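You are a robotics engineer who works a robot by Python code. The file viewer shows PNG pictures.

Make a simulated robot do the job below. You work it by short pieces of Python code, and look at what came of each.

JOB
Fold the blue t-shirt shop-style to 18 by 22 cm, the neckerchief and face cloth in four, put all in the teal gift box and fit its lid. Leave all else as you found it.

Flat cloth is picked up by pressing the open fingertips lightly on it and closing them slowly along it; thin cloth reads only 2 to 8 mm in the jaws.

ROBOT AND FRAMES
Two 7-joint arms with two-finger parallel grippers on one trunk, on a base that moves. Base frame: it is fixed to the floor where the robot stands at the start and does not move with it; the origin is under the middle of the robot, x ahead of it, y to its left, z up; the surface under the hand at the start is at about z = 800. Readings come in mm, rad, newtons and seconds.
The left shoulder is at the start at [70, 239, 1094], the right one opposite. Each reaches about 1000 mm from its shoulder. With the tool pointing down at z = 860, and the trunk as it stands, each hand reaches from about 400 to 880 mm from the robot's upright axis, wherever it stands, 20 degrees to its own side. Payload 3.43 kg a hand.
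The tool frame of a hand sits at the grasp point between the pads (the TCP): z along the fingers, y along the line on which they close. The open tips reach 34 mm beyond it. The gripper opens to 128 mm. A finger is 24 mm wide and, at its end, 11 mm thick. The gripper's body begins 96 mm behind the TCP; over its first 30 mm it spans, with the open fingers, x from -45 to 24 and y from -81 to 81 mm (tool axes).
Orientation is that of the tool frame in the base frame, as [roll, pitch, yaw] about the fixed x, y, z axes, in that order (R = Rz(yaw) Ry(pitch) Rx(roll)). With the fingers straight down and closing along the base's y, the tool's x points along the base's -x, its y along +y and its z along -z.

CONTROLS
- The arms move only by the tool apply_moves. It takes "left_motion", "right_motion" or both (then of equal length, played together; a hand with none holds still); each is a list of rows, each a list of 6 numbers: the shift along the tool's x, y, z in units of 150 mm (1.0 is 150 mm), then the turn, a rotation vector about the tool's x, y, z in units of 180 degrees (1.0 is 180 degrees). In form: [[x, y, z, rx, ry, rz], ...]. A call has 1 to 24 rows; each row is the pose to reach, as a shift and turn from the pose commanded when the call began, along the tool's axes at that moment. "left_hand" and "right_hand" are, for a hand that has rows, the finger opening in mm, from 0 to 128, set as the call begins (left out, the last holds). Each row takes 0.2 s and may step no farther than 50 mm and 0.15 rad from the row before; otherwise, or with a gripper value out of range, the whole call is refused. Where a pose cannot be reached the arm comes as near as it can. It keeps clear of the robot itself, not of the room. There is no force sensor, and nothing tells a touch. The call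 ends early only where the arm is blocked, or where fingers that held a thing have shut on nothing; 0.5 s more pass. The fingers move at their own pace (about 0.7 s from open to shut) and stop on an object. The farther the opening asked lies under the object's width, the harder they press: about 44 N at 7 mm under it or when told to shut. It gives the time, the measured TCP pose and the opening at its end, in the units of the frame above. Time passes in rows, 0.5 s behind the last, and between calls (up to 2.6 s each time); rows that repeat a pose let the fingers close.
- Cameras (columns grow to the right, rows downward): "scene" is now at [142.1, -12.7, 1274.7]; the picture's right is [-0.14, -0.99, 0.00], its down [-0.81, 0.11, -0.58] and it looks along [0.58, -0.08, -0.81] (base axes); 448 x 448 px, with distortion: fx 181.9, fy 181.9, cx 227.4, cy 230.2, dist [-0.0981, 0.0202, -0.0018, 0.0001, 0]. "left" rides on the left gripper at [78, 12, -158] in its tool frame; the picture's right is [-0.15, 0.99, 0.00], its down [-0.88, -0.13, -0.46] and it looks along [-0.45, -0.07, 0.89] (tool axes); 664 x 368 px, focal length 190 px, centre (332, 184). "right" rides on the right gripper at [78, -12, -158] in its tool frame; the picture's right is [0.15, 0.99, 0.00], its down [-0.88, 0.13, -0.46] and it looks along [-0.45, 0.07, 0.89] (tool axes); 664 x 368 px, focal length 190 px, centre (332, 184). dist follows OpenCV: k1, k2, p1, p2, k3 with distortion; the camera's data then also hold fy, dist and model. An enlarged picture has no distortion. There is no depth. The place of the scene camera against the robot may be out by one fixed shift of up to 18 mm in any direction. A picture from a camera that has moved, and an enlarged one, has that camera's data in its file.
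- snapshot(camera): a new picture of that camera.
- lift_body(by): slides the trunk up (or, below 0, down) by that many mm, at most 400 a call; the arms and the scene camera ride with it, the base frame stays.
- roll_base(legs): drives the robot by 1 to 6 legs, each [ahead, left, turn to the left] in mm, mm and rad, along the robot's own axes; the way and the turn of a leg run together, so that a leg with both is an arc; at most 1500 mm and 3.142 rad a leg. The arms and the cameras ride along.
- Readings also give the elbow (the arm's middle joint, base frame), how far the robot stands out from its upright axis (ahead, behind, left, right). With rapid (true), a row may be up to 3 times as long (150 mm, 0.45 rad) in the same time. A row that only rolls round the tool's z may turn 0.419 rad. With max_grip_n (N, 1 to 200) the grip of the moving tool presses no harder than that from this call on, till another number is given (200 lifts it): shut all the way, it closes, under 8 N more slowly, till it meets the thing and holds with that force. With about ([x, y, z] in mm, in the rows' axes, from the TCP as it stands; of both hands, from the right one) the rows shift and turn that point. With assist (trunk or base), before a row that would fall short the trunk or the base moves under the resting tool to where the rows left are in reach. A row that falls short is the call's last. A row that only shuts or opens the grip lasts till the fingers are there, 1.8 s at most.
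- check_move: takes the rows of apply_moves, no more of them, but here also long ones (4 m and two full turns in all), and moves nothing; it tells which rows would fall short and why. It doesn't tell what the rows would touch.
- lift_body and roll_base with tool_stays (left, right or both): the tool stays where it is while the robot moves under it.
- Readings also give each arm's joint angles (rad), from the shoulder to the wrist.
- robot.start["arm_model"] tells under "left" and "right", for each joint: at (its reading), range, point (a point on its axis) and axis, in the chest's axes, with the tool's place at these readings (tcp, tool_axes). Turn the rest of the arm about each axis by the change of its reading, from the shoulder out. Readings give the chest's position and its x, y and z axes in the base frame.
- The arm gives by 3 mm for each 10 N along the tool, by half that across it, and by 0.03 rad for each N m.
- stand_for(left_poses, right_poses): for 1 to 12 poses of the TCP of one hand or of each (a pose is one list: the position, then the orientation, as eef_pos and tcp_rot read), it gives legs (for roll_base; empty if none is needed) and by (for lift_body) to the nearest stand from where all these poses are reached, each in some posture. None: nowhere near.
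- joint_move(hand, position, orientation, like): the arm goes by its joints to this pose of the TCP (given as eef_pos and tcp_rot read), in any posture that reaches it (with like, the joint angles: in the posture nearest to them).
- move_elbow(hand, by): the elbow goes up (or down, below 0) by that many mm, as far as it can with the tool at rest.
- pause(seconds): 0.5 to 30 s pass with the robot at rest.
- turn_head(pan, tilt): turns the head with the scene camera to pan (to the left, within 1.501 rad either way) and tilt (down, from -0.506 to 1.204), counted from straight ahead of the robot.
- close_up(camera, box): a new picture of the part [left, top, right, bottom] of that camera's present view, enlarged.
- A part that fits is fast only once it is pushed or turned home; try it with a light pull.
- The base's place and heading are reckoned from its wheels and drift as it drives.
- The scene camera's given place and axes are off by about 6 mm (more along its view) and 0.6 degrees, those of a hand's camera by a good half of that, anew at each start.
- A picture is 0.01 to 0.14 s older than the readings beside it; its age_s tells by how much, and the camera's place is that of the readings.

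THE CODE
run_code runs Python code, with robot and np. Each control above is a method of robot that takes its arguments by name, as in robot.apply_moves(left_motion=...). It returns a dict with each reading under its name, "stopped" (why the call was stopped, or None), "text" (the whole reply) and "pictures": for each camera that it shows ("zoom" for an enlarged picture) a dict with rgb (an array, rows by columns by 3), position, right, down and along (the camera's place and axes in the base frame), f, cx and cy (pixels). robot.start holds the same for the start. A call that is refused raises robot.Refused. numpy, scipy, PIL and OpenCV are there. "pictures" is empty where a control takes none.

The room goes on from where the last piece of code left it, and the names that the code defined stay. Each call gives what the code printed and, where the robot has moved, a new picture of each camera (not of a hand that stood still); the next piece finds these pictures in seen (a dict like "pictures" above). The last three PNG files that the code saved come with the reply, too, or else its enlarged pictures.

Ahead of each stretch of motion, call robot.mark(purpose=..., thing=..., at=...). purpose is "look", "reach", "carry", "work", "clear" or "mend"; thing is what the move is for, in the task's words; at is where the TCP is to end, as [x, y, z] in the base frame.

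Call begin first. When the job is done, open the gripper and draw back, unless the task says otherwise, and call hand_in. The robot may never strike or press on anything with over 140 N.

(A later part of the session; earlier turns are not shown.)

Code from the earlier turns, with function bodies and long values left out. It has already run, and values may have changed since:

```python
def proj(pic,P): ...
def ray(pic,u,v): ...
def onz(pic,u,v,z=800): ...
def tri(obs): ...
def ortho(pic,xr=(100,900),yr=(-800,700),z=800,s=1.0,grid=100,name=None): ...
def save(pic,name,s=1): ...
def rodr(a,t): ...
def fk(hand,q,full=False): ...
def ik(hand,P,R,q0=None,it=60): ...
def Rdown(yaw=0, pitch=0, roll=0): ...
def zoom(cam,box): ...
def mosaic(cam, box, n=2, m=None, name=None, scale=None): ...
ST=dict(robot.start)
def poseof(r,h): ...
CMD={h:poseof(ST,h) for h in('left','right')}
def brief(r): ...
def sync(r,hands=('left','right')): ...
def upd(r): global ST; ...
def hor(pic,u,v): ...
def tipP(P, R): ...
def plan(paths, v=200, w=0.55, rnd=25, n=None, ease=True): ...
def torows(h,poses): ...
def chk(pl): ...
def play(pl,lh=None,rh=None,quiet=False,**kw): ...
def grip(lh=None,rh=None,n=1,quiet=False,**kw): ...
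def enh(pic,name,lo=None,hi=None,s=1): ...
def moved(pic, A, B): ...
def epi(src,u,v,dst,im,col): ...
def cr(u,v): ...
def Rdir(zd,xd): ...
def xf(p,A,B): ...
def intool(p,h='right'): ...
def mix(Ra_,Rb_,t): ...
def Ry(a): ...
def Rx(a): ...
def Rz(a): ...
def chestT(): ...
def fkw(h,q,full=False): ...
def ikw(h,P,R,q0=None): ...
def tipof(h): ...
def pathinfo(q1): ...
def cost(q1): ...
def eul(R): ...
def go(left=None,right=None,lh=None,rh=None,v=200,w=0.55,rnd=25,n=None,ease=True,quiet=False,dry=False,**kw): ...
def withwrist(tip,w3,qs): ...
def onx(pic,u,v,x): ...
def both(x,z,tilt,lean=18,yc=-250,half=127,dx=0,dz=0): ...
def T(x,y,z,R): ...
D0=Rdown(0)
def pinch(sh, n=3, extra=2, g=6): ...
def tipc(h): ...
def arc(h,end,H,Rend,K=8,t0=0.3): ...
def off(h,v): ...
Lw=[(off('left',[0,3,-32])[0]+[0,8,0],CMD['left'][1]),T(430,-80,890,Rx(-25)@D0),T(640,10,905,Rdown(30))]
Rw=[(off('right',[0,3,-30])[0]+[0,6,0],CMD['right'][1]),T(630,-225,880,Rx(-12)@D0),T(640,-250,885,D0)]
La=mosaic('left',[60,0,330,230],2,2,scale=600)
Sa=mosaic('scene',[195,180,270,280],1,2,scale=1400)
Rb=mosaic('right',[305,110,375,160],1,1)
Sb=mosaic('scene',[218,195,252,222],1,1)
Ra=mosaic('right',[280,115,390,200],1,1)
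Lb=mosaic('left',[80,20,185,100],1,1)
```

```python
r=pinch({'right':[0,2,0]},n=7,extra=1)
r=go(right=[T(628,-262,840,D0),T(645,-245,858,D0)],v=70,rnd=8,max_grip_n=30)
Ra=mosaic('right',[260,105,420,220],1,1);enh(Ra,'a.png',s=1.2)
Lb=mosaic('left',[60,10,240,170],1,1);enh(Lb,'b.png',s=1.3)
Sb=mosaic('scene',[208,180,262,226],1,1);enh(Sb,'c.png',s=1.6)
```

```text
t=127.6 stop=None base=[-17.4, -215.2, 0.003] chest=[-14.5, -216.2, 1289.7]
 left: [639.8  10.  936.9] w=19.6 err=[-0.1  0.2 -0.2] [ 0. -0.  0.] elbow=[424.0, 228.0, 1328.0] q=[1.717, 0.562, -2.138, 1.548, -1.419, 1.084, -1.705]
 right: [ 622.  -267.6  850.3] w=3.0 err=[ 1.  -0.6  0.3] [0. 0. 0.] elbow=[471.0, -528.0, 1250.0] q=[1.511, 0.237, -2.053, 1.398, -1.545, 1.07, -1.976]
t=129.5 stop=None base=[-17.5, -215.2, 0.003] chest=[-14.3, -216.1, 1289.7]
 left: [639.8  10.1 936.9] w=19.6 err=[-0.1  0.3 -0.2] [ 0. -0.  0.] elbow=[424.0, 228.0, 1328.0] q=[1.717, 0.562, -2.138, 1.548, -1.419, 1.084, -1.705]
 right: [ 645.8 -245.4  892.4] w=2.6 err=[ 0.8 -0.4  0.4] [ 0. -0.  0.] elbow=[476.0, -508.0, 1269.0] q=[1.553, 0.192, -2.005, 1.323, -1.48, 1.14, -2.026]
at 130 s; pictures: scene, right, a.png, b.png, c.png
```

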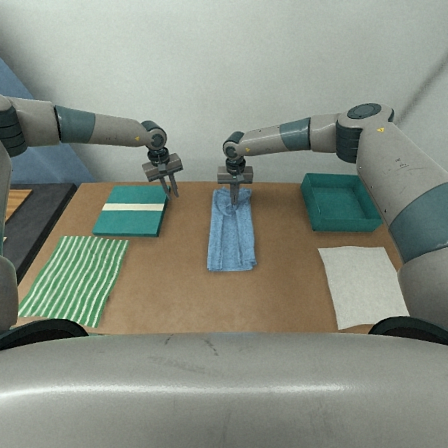

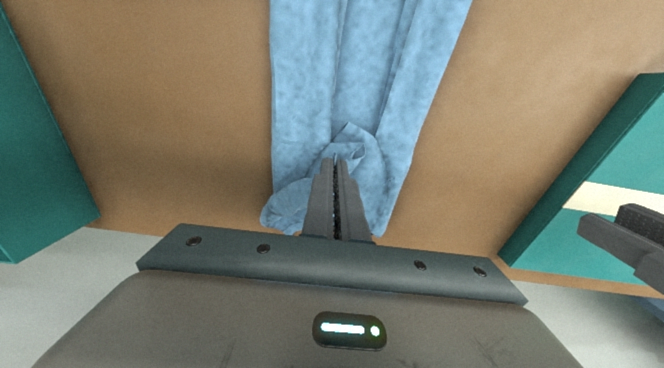

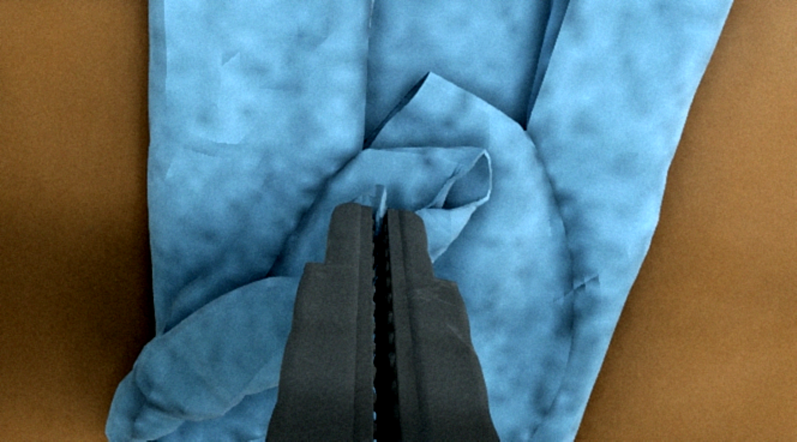

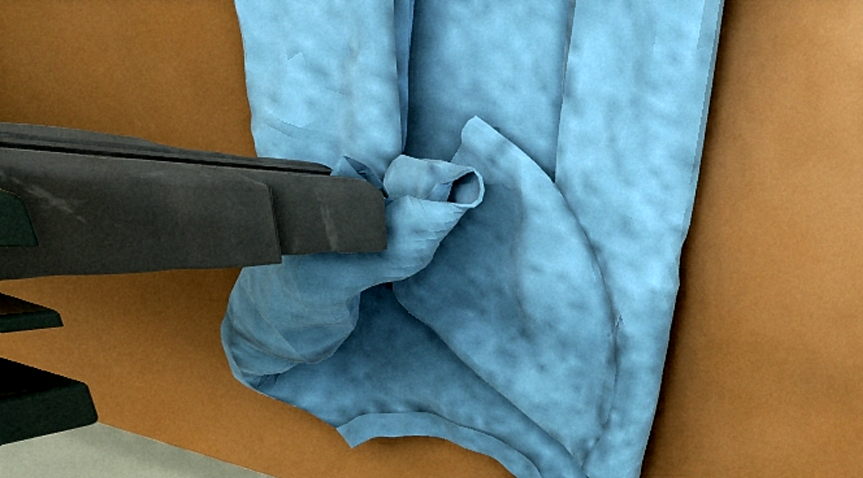

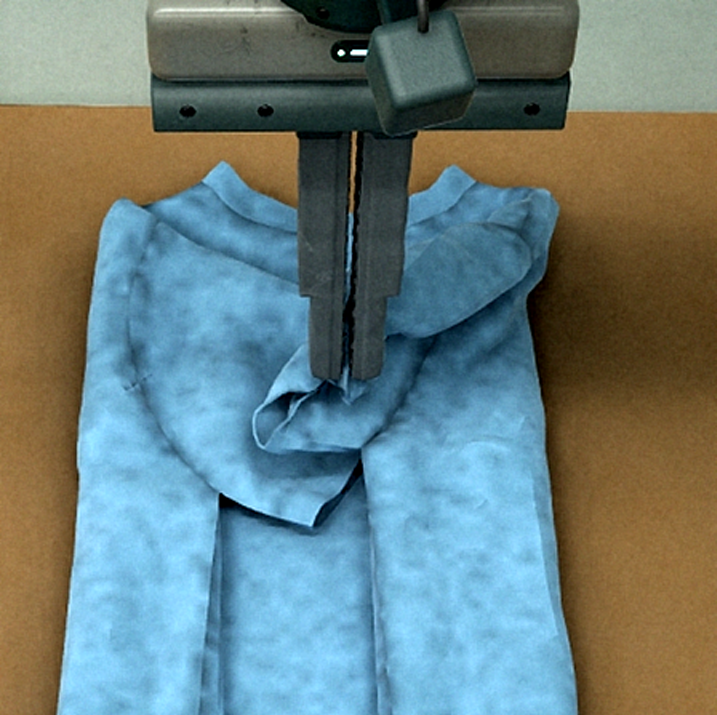

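```python
Re=Rx(-15)@Rdown(-30)
r=go(right=[T(675,-212,856,mix(D0,Re,0.6)),T(697,-194,828,Re)],v=70,rnd=10)
Lb=mosaic('left',[60,10,260,190],1,2,scale=700);enh(Lb,'b.png')
Sb=mosaic('scene',[205,180,262,226],1,1);enh(Sb,'c.png',s=1.6)
```

```text
t=132.5 stop=None base=[-17.4, -215.2, 0.003] chest=[-14.3, -215.3, 1289.7]
 left: [639.8  10.3 936.8] w=19.6 err=[-0.1  0.5 -0.3] [-0. -0.  0.] elbow=[424.0, 228.0, 1328.0] q=[1.719, 0.562, -2.138, 1.548, -1.421, 1.084, -1.703]
 right: [ 697.3 -184.5  861. ] w=2.6 err=[0.3 0.7 0.2] [ 0. -0.  0.] elbow=[454.0, -334.0, 1213.0] q=[1.421, -0.22, -2.077, 0.625, -1.447, 1.37, -1.744]
at 133 s; pictures: scene, right, b.png, c.png
```

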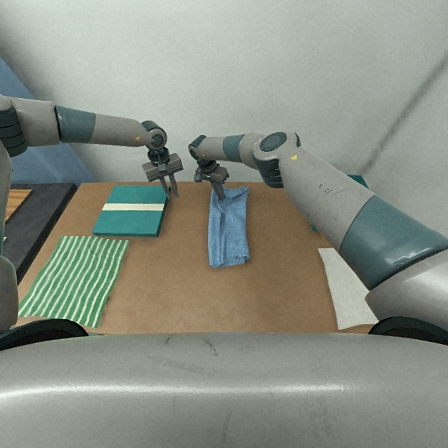

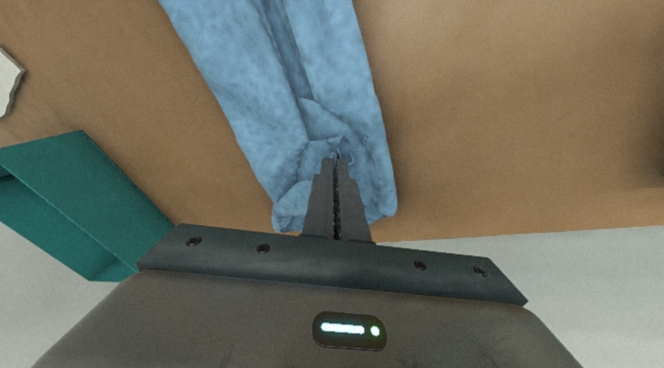

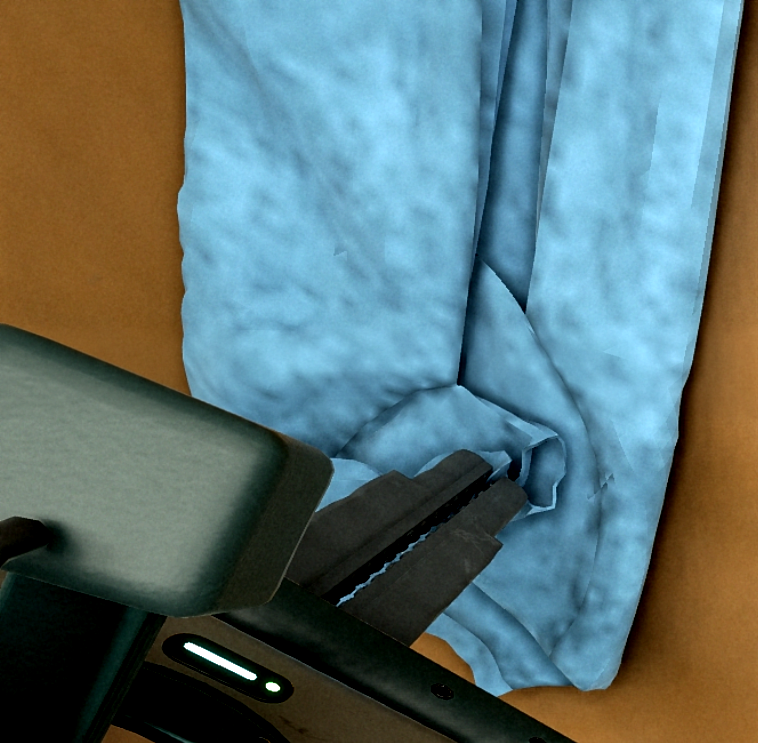

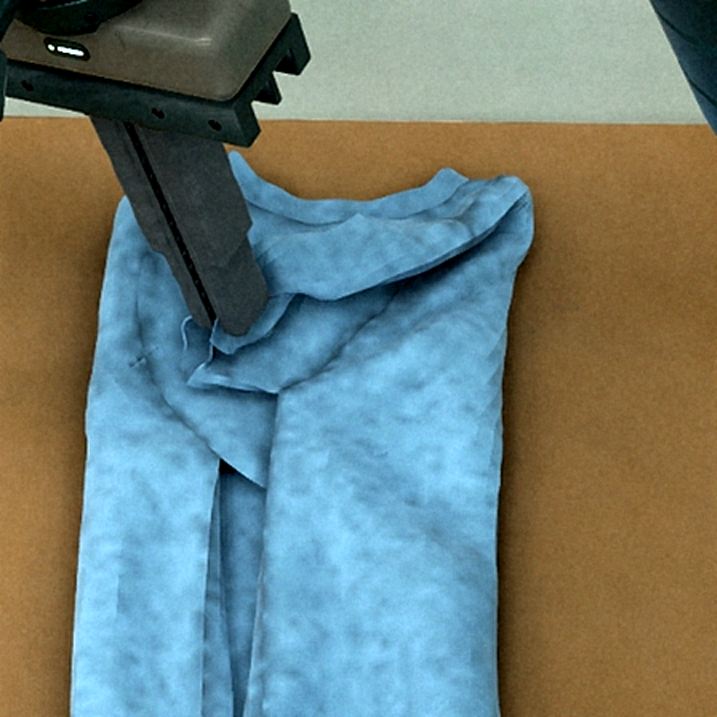

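```python
Sa=mosaic('scene',[190,175,280,290],1,2,scale=1000)
ortho(Sa,xr=(320,840),yr=(-400,-80),z=809,s=1.9,grid=20,name='a.png')
Rb=mosaic('right',[260,90,410,240],1,2,scale=1000);enh(Rb,'b.png')
```

```text
at 133 s; pictures: a.png, b.png
```

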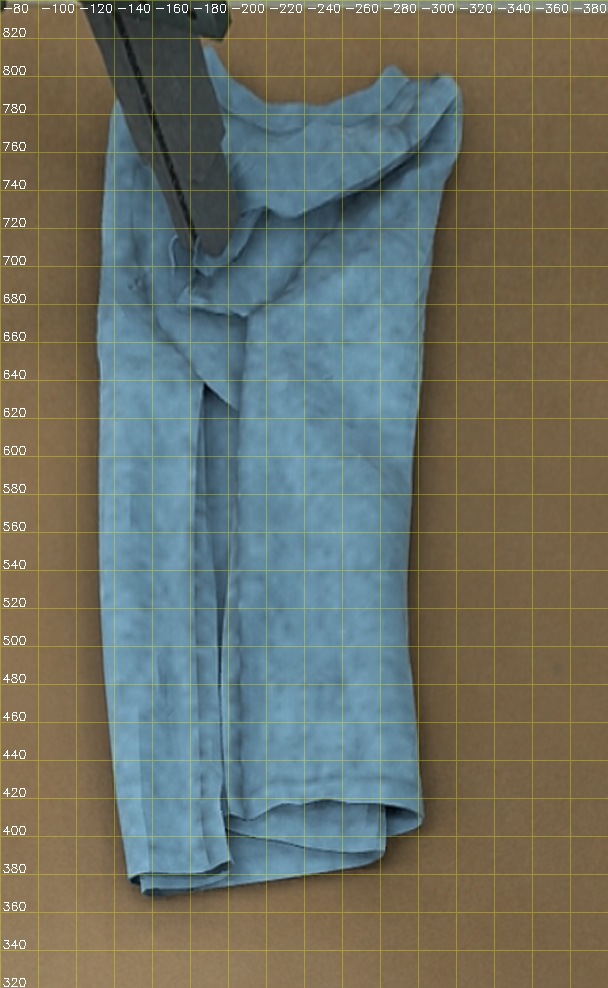

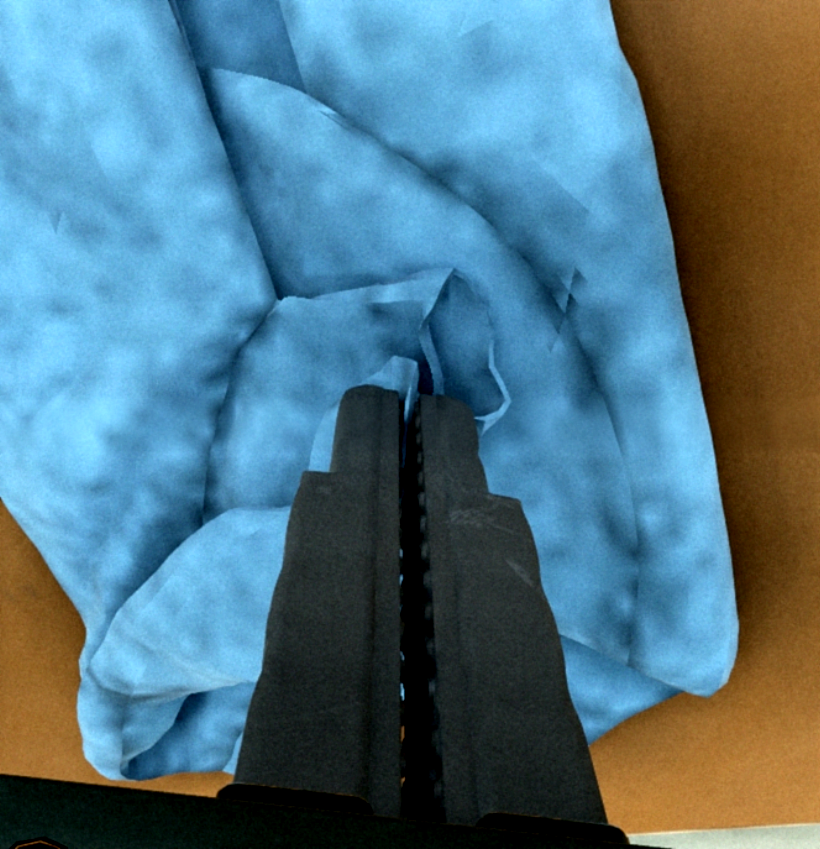

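```python
robot.mark(purpose='mend',thing='blue t-shirt',at=[680,-345,964])
r=go(right=[T(688,-235,880,Rx(-8)@Rdown(-20)),T(682,-290,918,Rdown(-10)),T(680,-345,930,D0)],v=90,rnd=15)
Lb=mosaic('left',[0,0,260,190],2,2,scale=600);enh(Lb,'b.png')
Sa=mosaic('scene',[195,165,285,280],1,2,scale=1200);enh(Sa,'c.png')
```

```text
t=136.3 stop=None base=[-17.4, -215.2, 0.003] chest=[-14.3, -216.5, 1288.9]
 left: [639.8   9.8 937. ] w=19.6 err=[-0.1  0.  -0.1] [ 0. -0.  0.] elbow=[424.0, 228.0, 1328.0] q=[1.719, 0.562, -2.138, 1.548, -1.419, 1.084, -1.705]
 right: [ 680.  -344.6  964.4] w=2.6 err=[0.  0.4 0.4] [ 0. -0. -0.] elbow=[459.0, -584.0, 1310.0] q=[1.651, 0.374, -1.963, 1.353, -1.414, 1.23, -2.201]
at 136 s; pictures: scene, right, b.png, c.png
```

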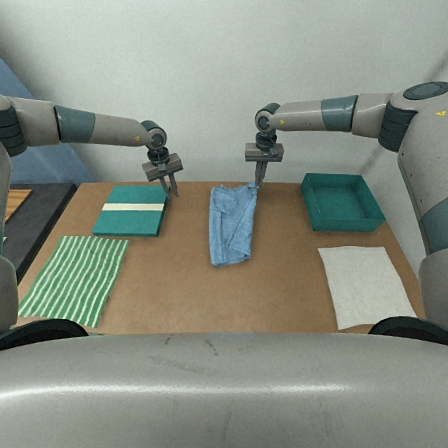

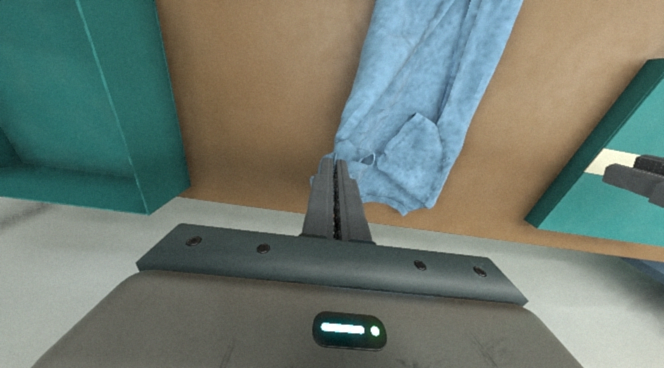

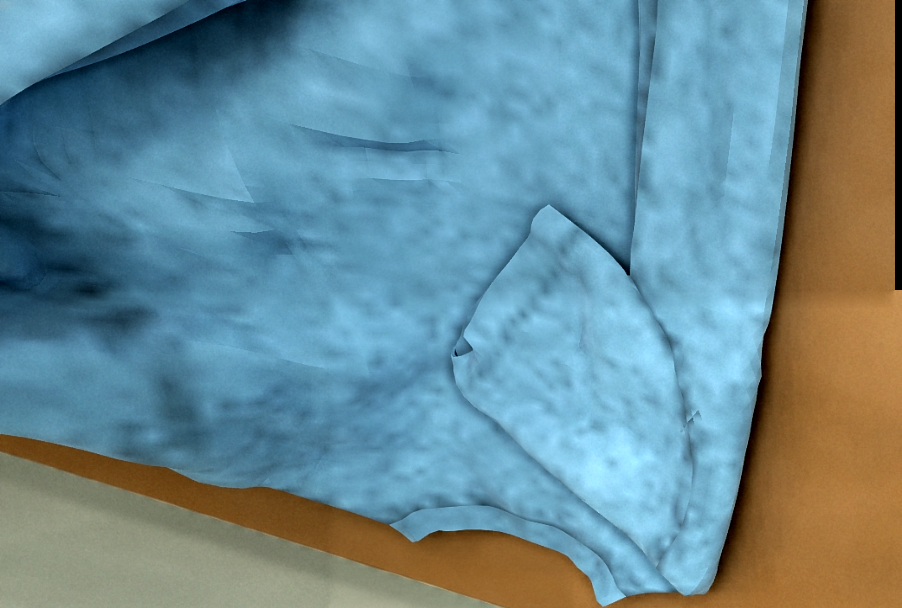

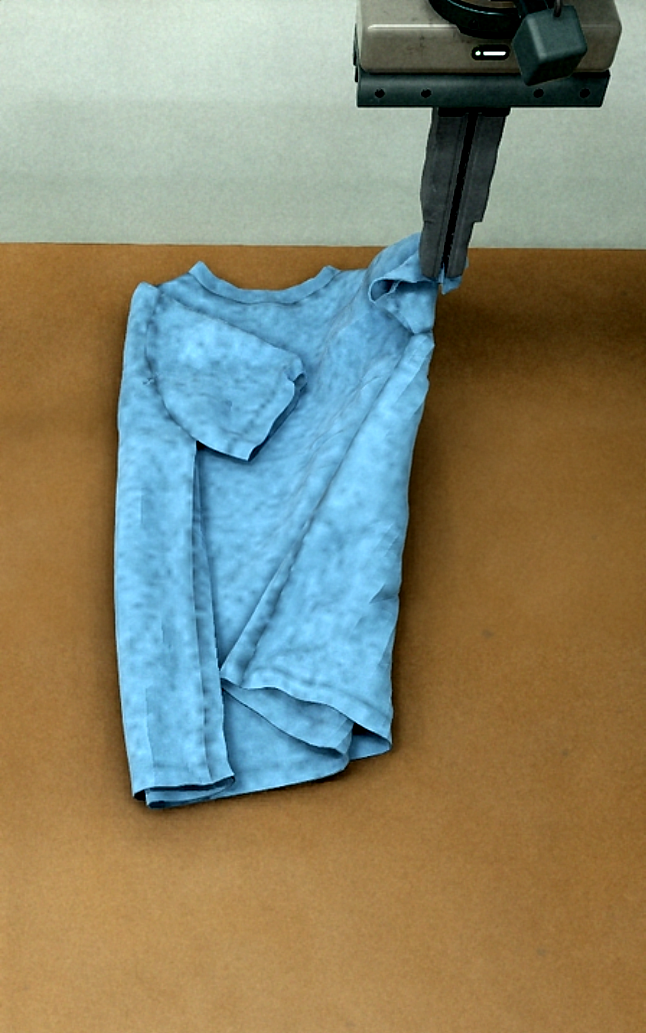

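```python
Sb=mosaic('scene',[240,172,270,202],1,1);enh(Sb,'a.png',s=1.8)
Rb=mosaic('right',[295,125,395,215],1,1);enh(Rb,'b.png',s=1.6)
```

```text
at 136 s; pictures: a.png, b.png
```

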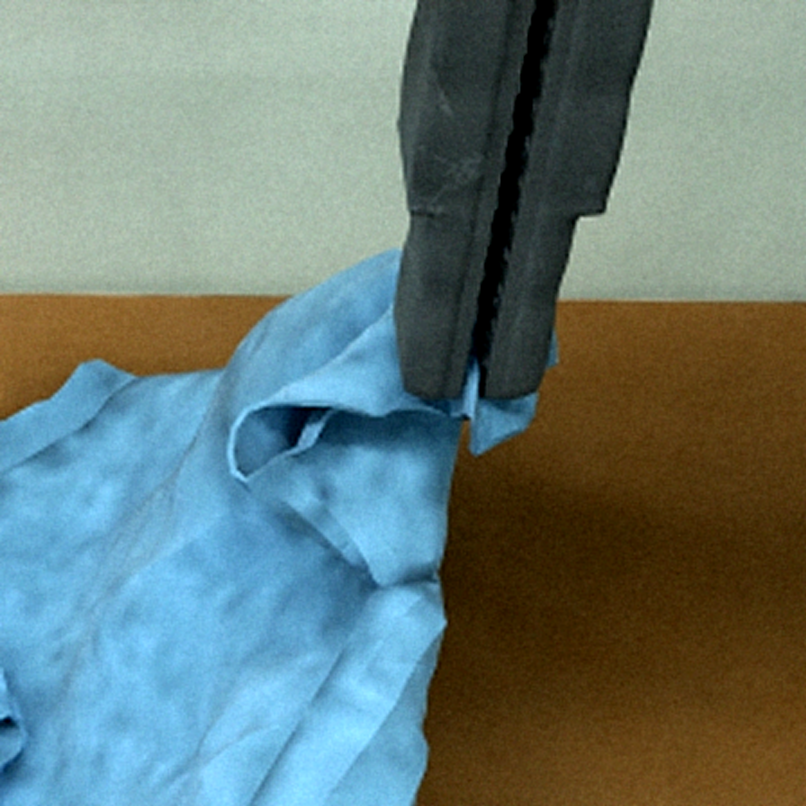

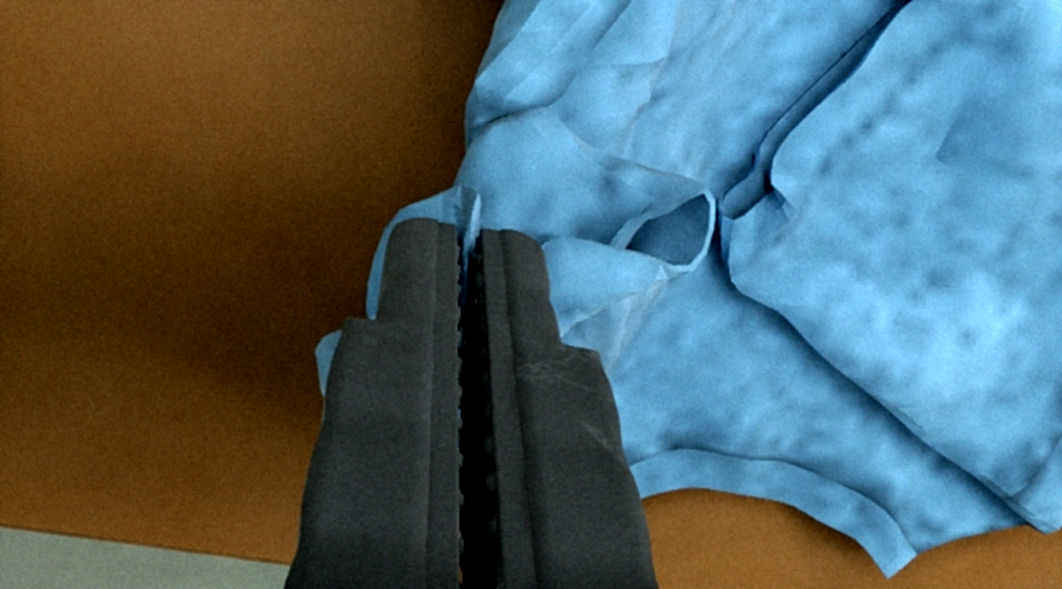

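```python
c=onz(Sa,221,678,812);print(c)
robot.mark(purpose='mend',thing='blue t-shirt',at=[float(c[0])+10,float(c[1])-10,894])
r=go(left=[T(520,-90,895,Rdown(10)),T(c[0]+8,c[1]-10,862,D0)],lh=34,v=180,rnd=30)
La=mosaic('left',[230,60,430,210],2,2,scale=800);enh(La,'a.png')
Sb=mosaic('scene',[200,225,260,275],1,1);enh(Sb,'b.png',s=1.5)
```

```text
[ 455.39 -206.22  812.  ]
t=139.3 stop=None base=[-17.5, -215.2, 0.003] chest=[-14.6, -217.7, 1288.4]
 left: [ 463.5 -216.9  895.6] w=33.7 err=[ 0.1 -0.7 -0.4] [0.01 0.   0.  ] elbow=[475.0, 72.0, 1307.0] q=[1.655, 0.18, -2.119, 1.916, -1.684, 1.047, -1.396]
 right: [ 680.2 -345.2  964.1] w=2.6 err=[ 0.2 -0.2  0.1] [ 0. -0. -0.] elbow=[459.0, -583.0, 1312.0] q=[1.66, 0.37, -1.977, 1.351, -1.401, 1.222, -2.203]
at 139 s; pictures: scene, left, a.png, b.png
```

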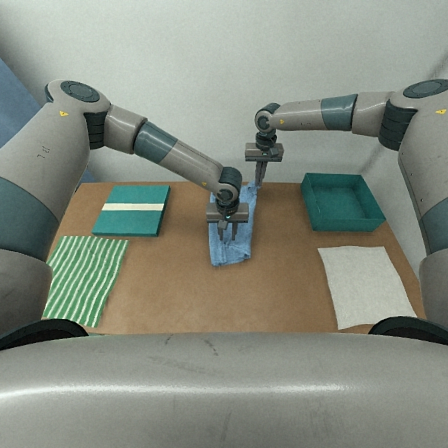

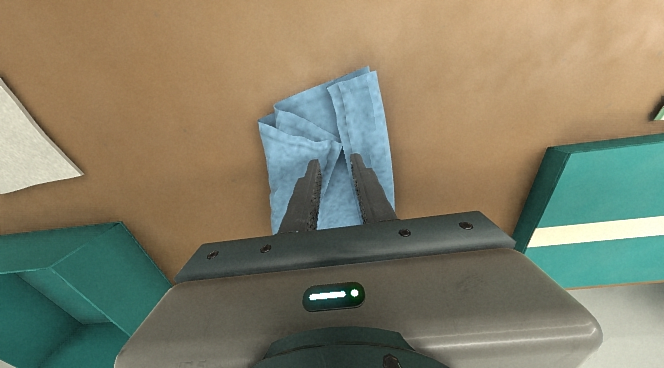

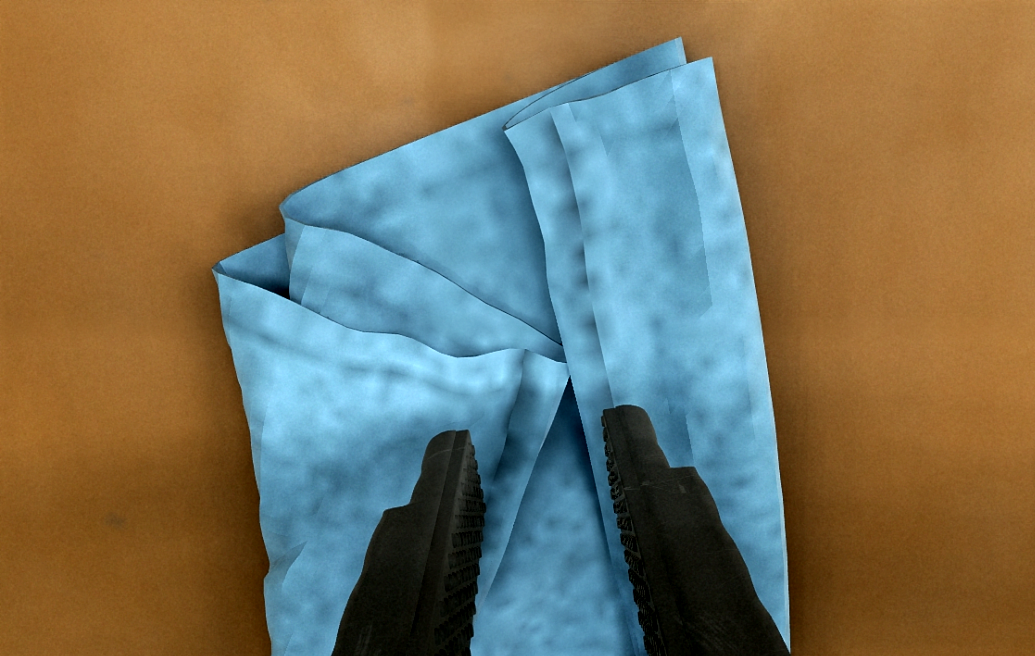

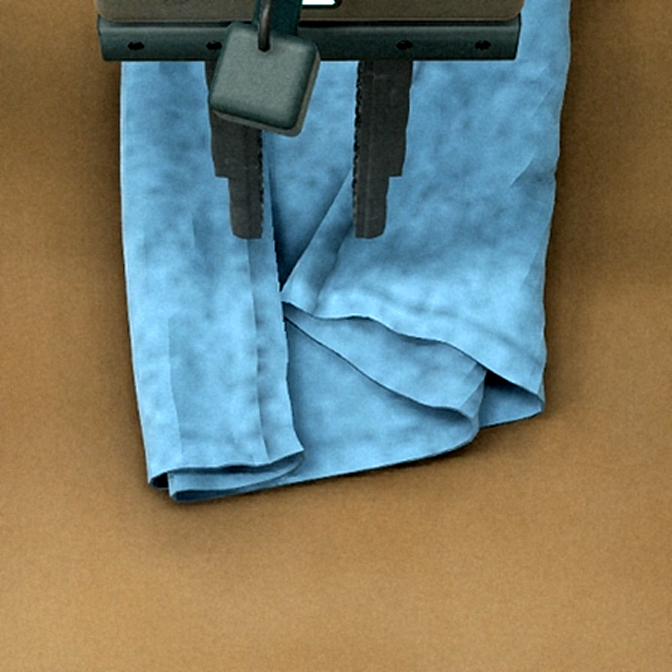

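```python
print(tri([(La,505,129),(Sb,304,455)]),tri([(La,525,350),(Sb,315,317)]),tri([(La,214,269),(Sb,543,412)]),tri([(La,681,38),(Sb,171,497)]))
ortho(La,xr=(350,540),yr=(-330,-110),z=809,s=3.5,grid=20,name='a.png');
```

```text
(array([ 379.4 , -251.76,  573.33]), [37.1, 37.1]) (array([ 484.42, -260.11,  598.3 ]), [41.8, 41.8]) (array([ 468.85, -511.38,  329.13]), [24.5, 24.5]) (array([ 346.42, -161.33,  623.21]), [35.9, 35.9])
at 139 s; pictures: a.png
```

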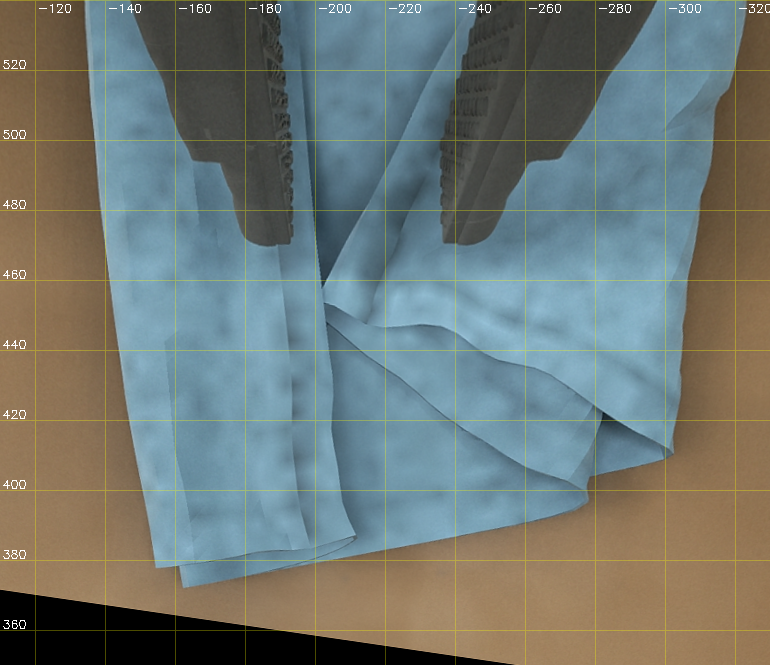

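```python
sync(ST,('left',))
Rl=Rdown(-27)
r=go(left=[T(489,-231,830,Rl),T(489,-231.5,805.5,Rl)],lh=34,v=70,rnd=8)
La=mosaic('left',[280,115,390,200],1,1)
r=pinch({'left':[-4,-8,0]},n=7,extra=1)
Lb=mosaic('left',[280,115,390,200],1,1)
save(np.hstack([La['rgb'][:,100:560],Lb['rgb'][:,100:560]]),'a.png')
```

```text
t=141.4 stop=None base=[-17.4, -215.2, 0.003] chest=[-14.5, -217.8, 1286.8]
 left: [ 489.  -230.5  839.8] w=33.7 err=[0.  1.  0.3] [-0.  0. -0.] elbow=[477.0, 49.0, 1270.0] q=[1.573, 0.124, -2.173, 1.752, -1.696, 0.979, -1.948]
 right: [ 680.2 -345.3  964.2] w=2.6 err=[ 0.2 -0.3  0.2] [ 0. -0. -0.] elbow=[459.0, -583.0, 1312.0] q=[1.663, 0.37, -1.977, 1.353, -1.4, 1.223, -2.203]
t=143.7 stop=None base=[-17.4, -215.2, 0.003] chest=[-14.6, -217.9, 1286.8]
 left: [ 485.2 -238.6  839.7] w=2.6 err=[0.2 0.9 0.2] [-0.  0. -0.] elbow=[478.0, 42.0, 1268.0] q=[1.569, 0.106, -2.168, 1.747, -1.693, 0.984, -1.937]
 right: [ 680.1 -345.3  964. ] w=2.6 err=[ 0.1 -0.3  0. ] [ 0. -0. -0.] elbow=[459.0, -583.0, 1312.0] q=[1.662, 0.37, -1.977, 1.353, -1.4, 1.223, -2.203]
at 144 s; pictures: scene, left, a.png
```

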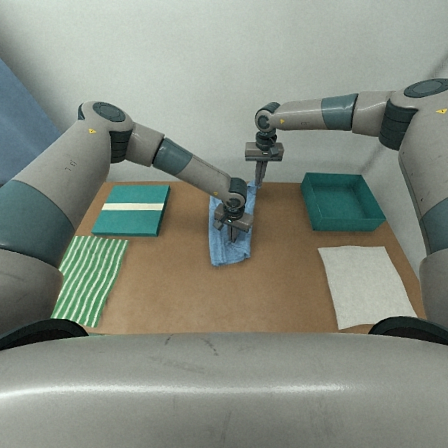

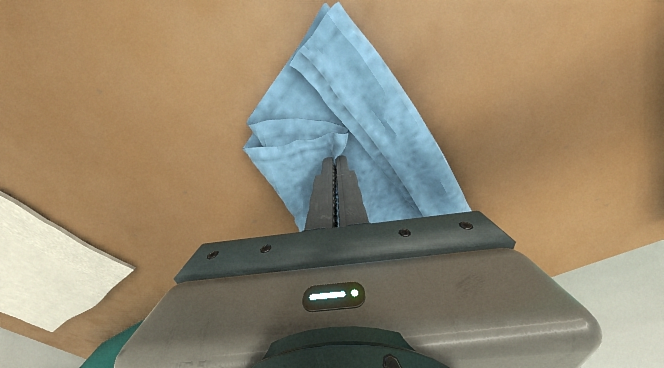

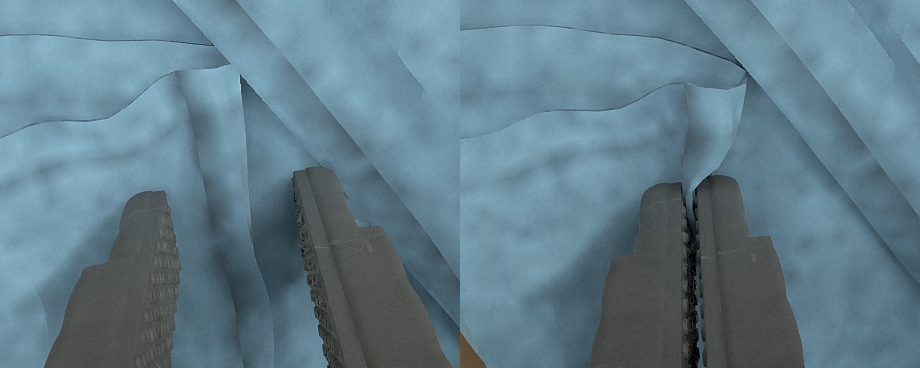

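```python
r=go(left=[T(470,-262,842,Rdown(-18)),T(432,-325,858,Rdown(-5))],right=[T(682,-348,928,D0),T(686,-352,925,D0)],v=70,rnd=10,max_grip_n=30)
print(np.linalg.norm(tipof('left')-tipof('right')))
Sa=mosaic('scene',[195,165,285,280],1,2,scale=1100);enh(Sa,'a.png')
Rb=mosaic('right',[265,60,435,215],1,2,scale=800);enh(Rb,'b.png')
```

```text
t=147.3 stop=None base=[-17.4, -215.2, 0.003] chest=[-14.6, -218.2, 1288.8]
 left: [ 431.9 -322.9  892.6] w=2.6 err=[-0.1  2.1  0.6] [ 0.  0. -0.] elbow=[475.0, -29.0, 1293.0] q=[1.614, -0.054, -2.065, 1.787, -1.642, 1.077, -1.384]
 right: [ 686.1 -351.   959.1] w=2.6 err=[0.1 1.  0.1] [ 0.  0. -0.] elbow=[460.0, -582.0, 1308.0] q=[1.648, 0.37, -1.977, 1.323, -1.401, 1.22, -2.229]
264.2406524955374
at 147 s; pictures: scene, right, left, a.png, b.png
```

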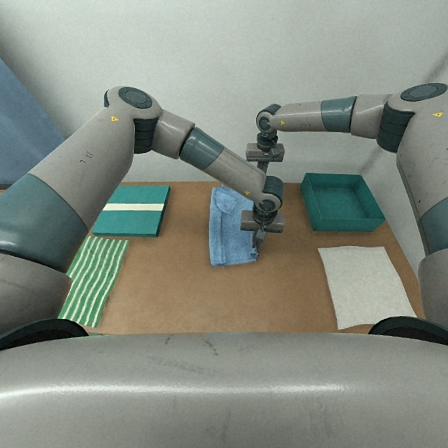

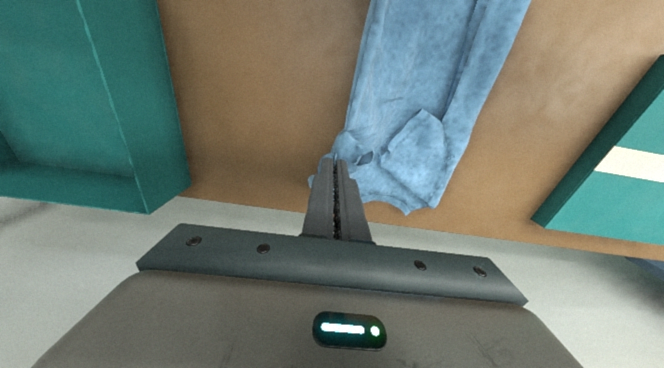

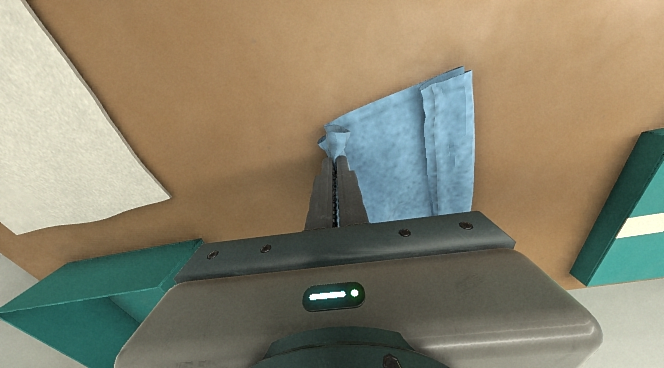

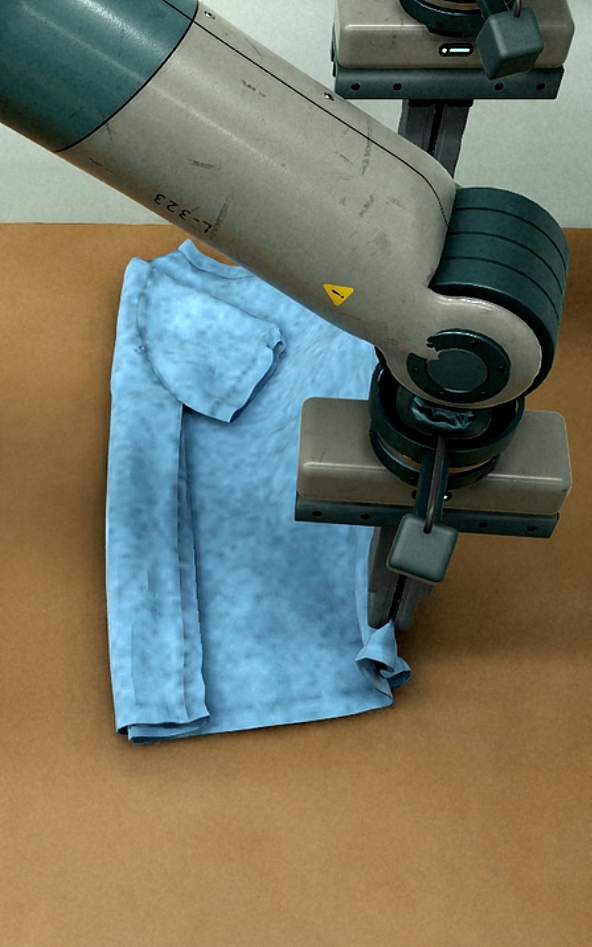

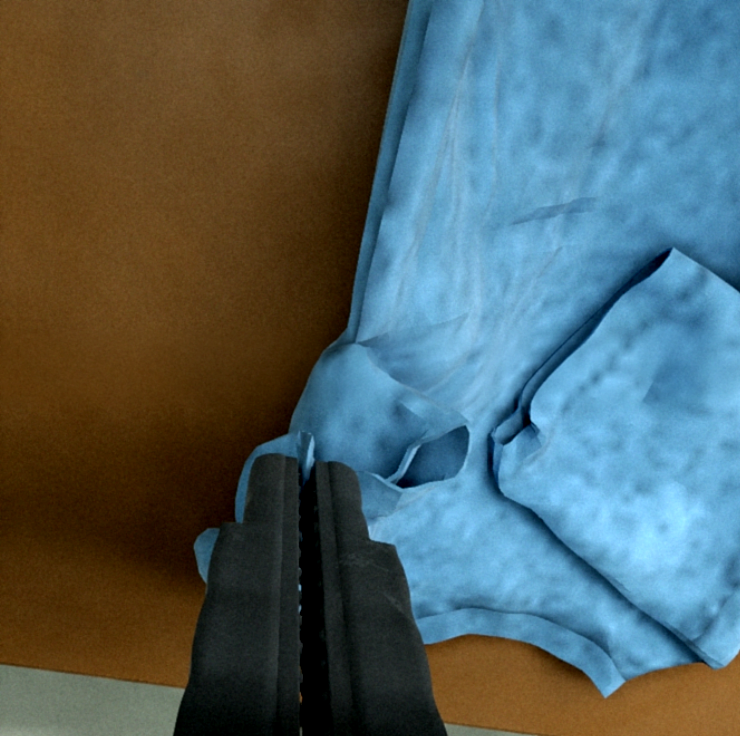

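```python
r=go(left=[T(417,-328,856,Rdown(-3))],right=[T(706,-356,924,D0)],v=25)
print(np.linalg.norm(tipof('left')-tipof('right')))
Rb=mosaic('right',[285,95,405,215],1,2,scale=1100);enh(Rb,'b.png')
```

```text
t=149.0 stop=None base=[-17.4, -215.2, 0.003] chest=[-14.6, -218.4, 1288.9]
 left: [ 417.8 -326.8  890.8] w=2.6 err=[0.8 1.2 0.8] [ 0.   -0.01 -0.01] elbow=[474.0, -36.0, 1291.0] q=[1.613, -0.072, -2.066, 1.815, -1.667, 1.08, -1.3]
 right: [ 705.2 -355.8  957.6] w=2.6 err=[-0.8  0.2 -0.4] [ 0.    0.01 -0.  ] elbow=[463.0, -572.0, 1301.0] q=[1.628, 0.346, -1.963, 1.223, -1.382, 1.241, -2.302]
296.07697449226646
at 149 s; pictures: scene, right, left, b.png
```

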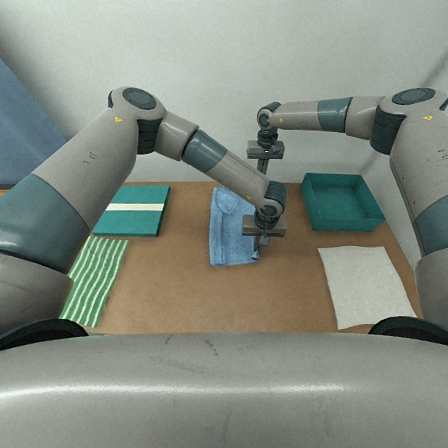

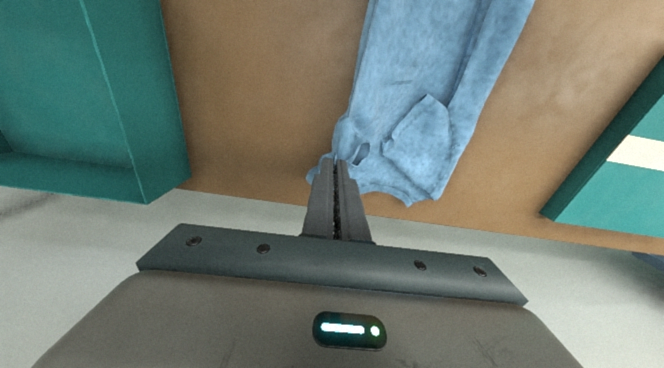

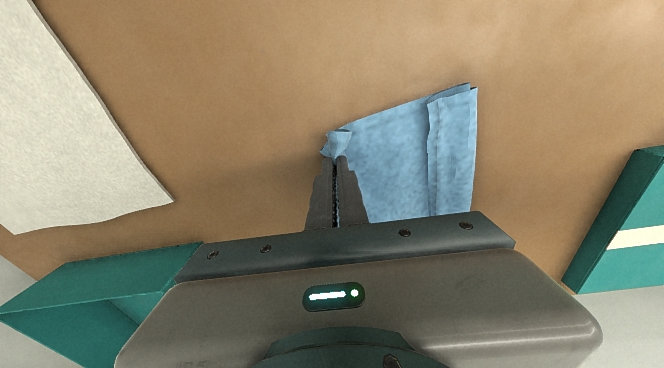

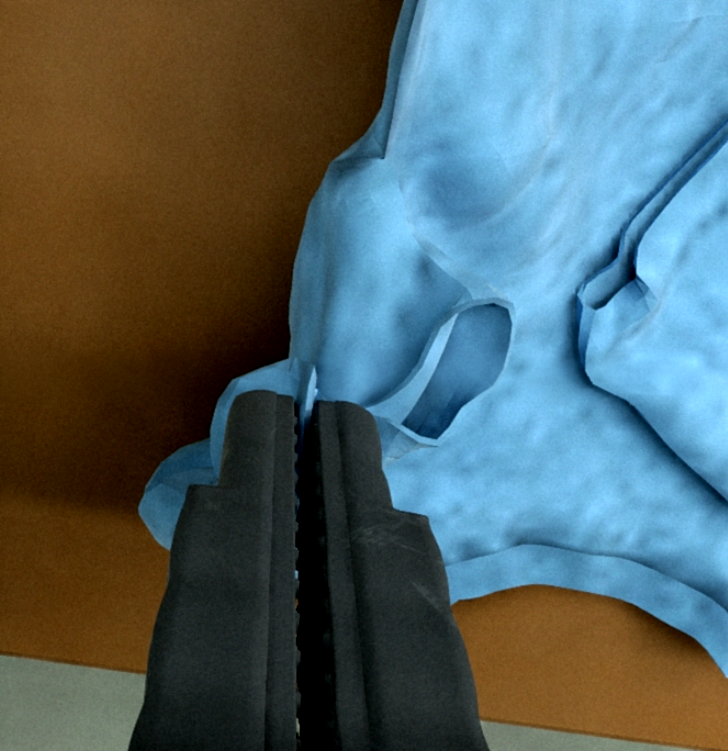

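```python
r=go(left=[T(424,-328,852,D0)],right=[T(685,-350,912,D0)],v=50)
Sa=mosaic('scene',[190,175,280,290],1,2,scale=1000)
ortho(Sa,xr=(320,840),yr=(-400,-80),z=807,s=1.7,grid=20,name='a.png')
Rb=mosaic('right',[280,0,540,230],2,2,scale=600);enh(Rb,'b.png')
La=mosaic('left',[290,60,490,210],2,1,scale=700);enh(La,'c.png')
```

```text
t=150.3 stop=None base=[-17.4, -215.2, 0.003] chest=[-14.7, -218.4, 1288.9]
 left: [ 423.2 -326.7  886.7] w=2.6 err=[-0.8  1.3  0.7] [-0.    0.   -0.01] elbow=[475.0, -34.0, 1287.0] q=[1.602, -0.066, -2.068, 1.794, -1.663, 1.079, -1.271]
 right: [ 685.7 -349.5  946.5] w=2.6 err=[0.7 0.5 0.5] [ 0.  0. -0.] elbow=[461.0, -580.0, 1299.0] q=[1.627, 0.365, -1.976, 1.314, -1.415, 1.21, -2.227]
at 150 s; pictures: scene, right, left, a.png, b.png, c.png
```

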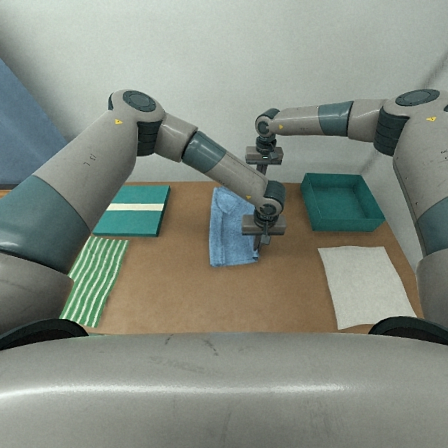

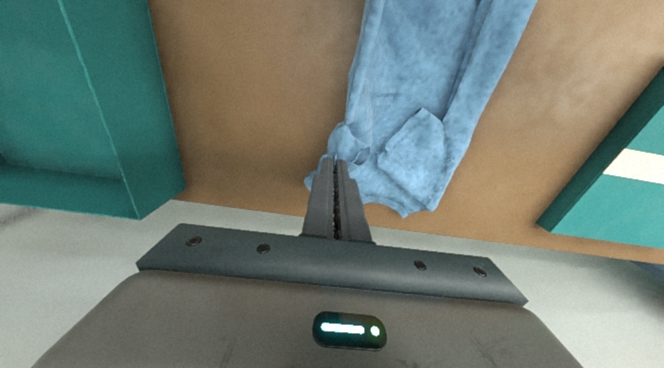

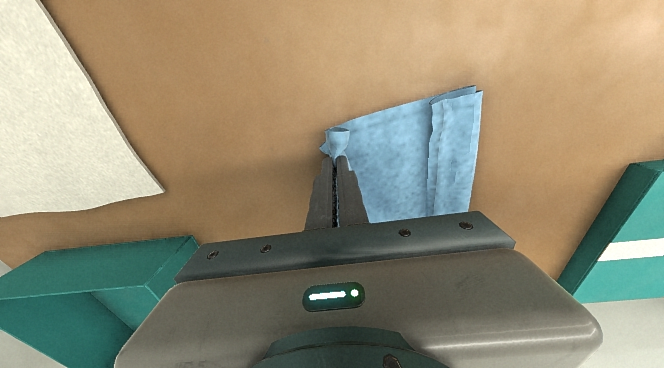

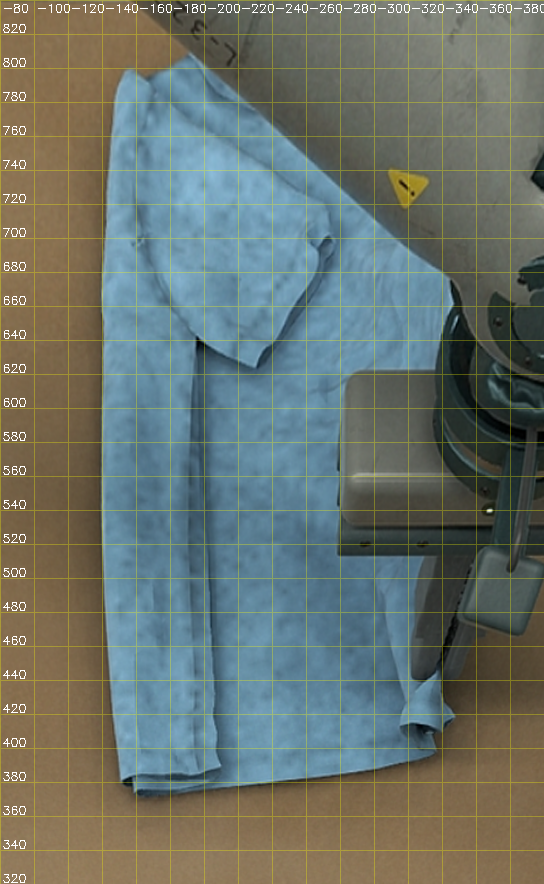

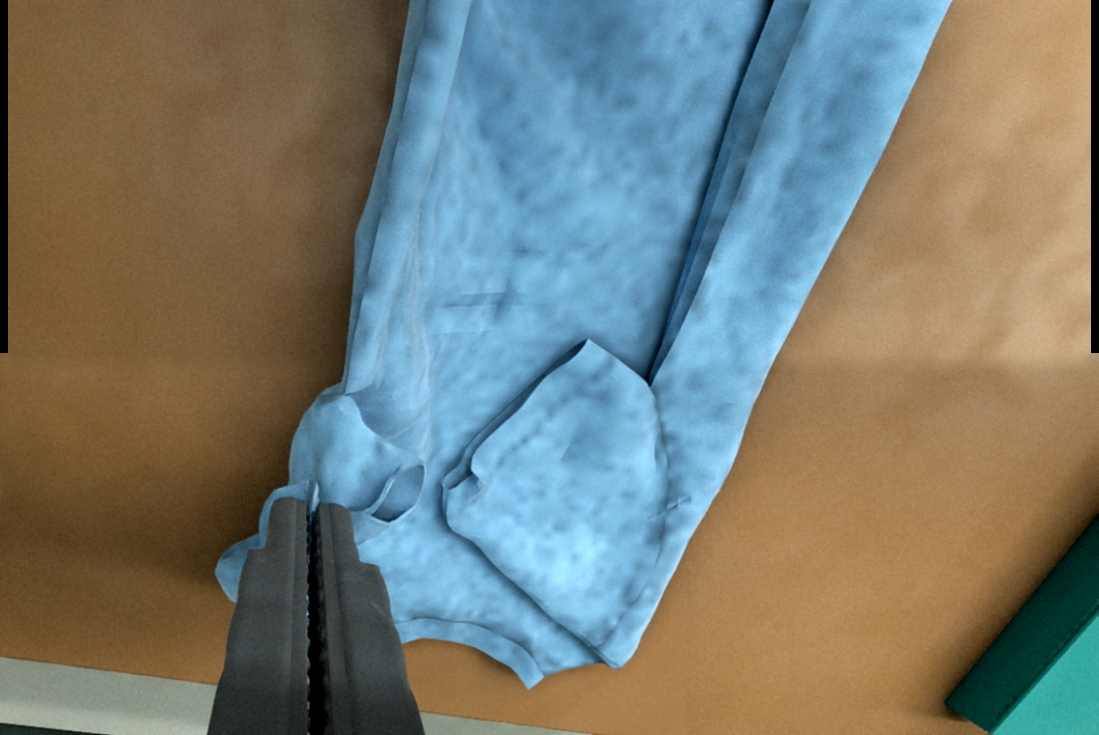

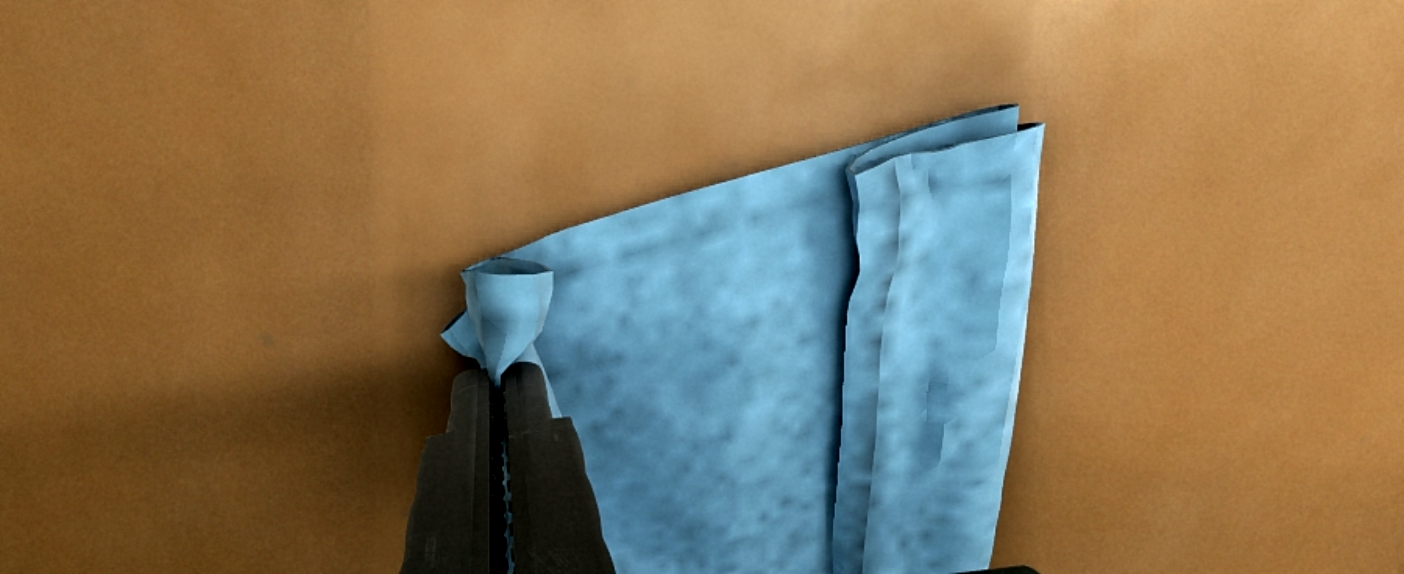

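```python
robot.mark(purpose='work',thing='blue t-shirt',at=[666,-198,857])
Re=Rx(-20)@Rdown(-15)
r=go(left=[T(427,-300,846,Rx(-18)@D0),T(429,-280,832,Rx(-32)@D0),T(429,-273,816,Rx(-40)@D0)],right=[T(676,-285,900,mix(D0,Re,.4)),T(669,-230,866,mix(D0,Re,.8)),T(666,-210,826,Re)],v=80,rnd=12)
Sa=mosaic('scene',[190,175,280,290],1,2,scale=1000)
ortho(Sa,xr=(320,840),yr=(-400,-80),z=809,s=1.9,grid=20,name='a.png')
Sb=mosaic('scene',[208,180,262,226],1,1);enh(Sb,'c.png',s=1.6)
```

```text
t=154.6 stop=None base=[-17.4, -215.2, 0.003] chest=[-14.8, -215.8, 1289.4]
 left: [ 428.9 -249.6  842.3] w=2.6 err=[-0.1  1.5  0.3] [-0.    0.   -0.01] elbow=[424.0, 201.0, 1181.0] q=[1.328, 0.496, -2.063, 1.997, -2.19, 0.443, -1.384]
 right: [ 666.6 -197.5  858. ] w=2.6 err=[0.6 0.9 0.1] [ 0.   -0.01  0.  ] elbow=[461.0, -353.0, 1224.0] q=[1.452, -0.176, -2.112, 0.826, -1.494, 1.401, -1.85]
at 155 s; pictures: scene, right, left, a.png, c.png
```

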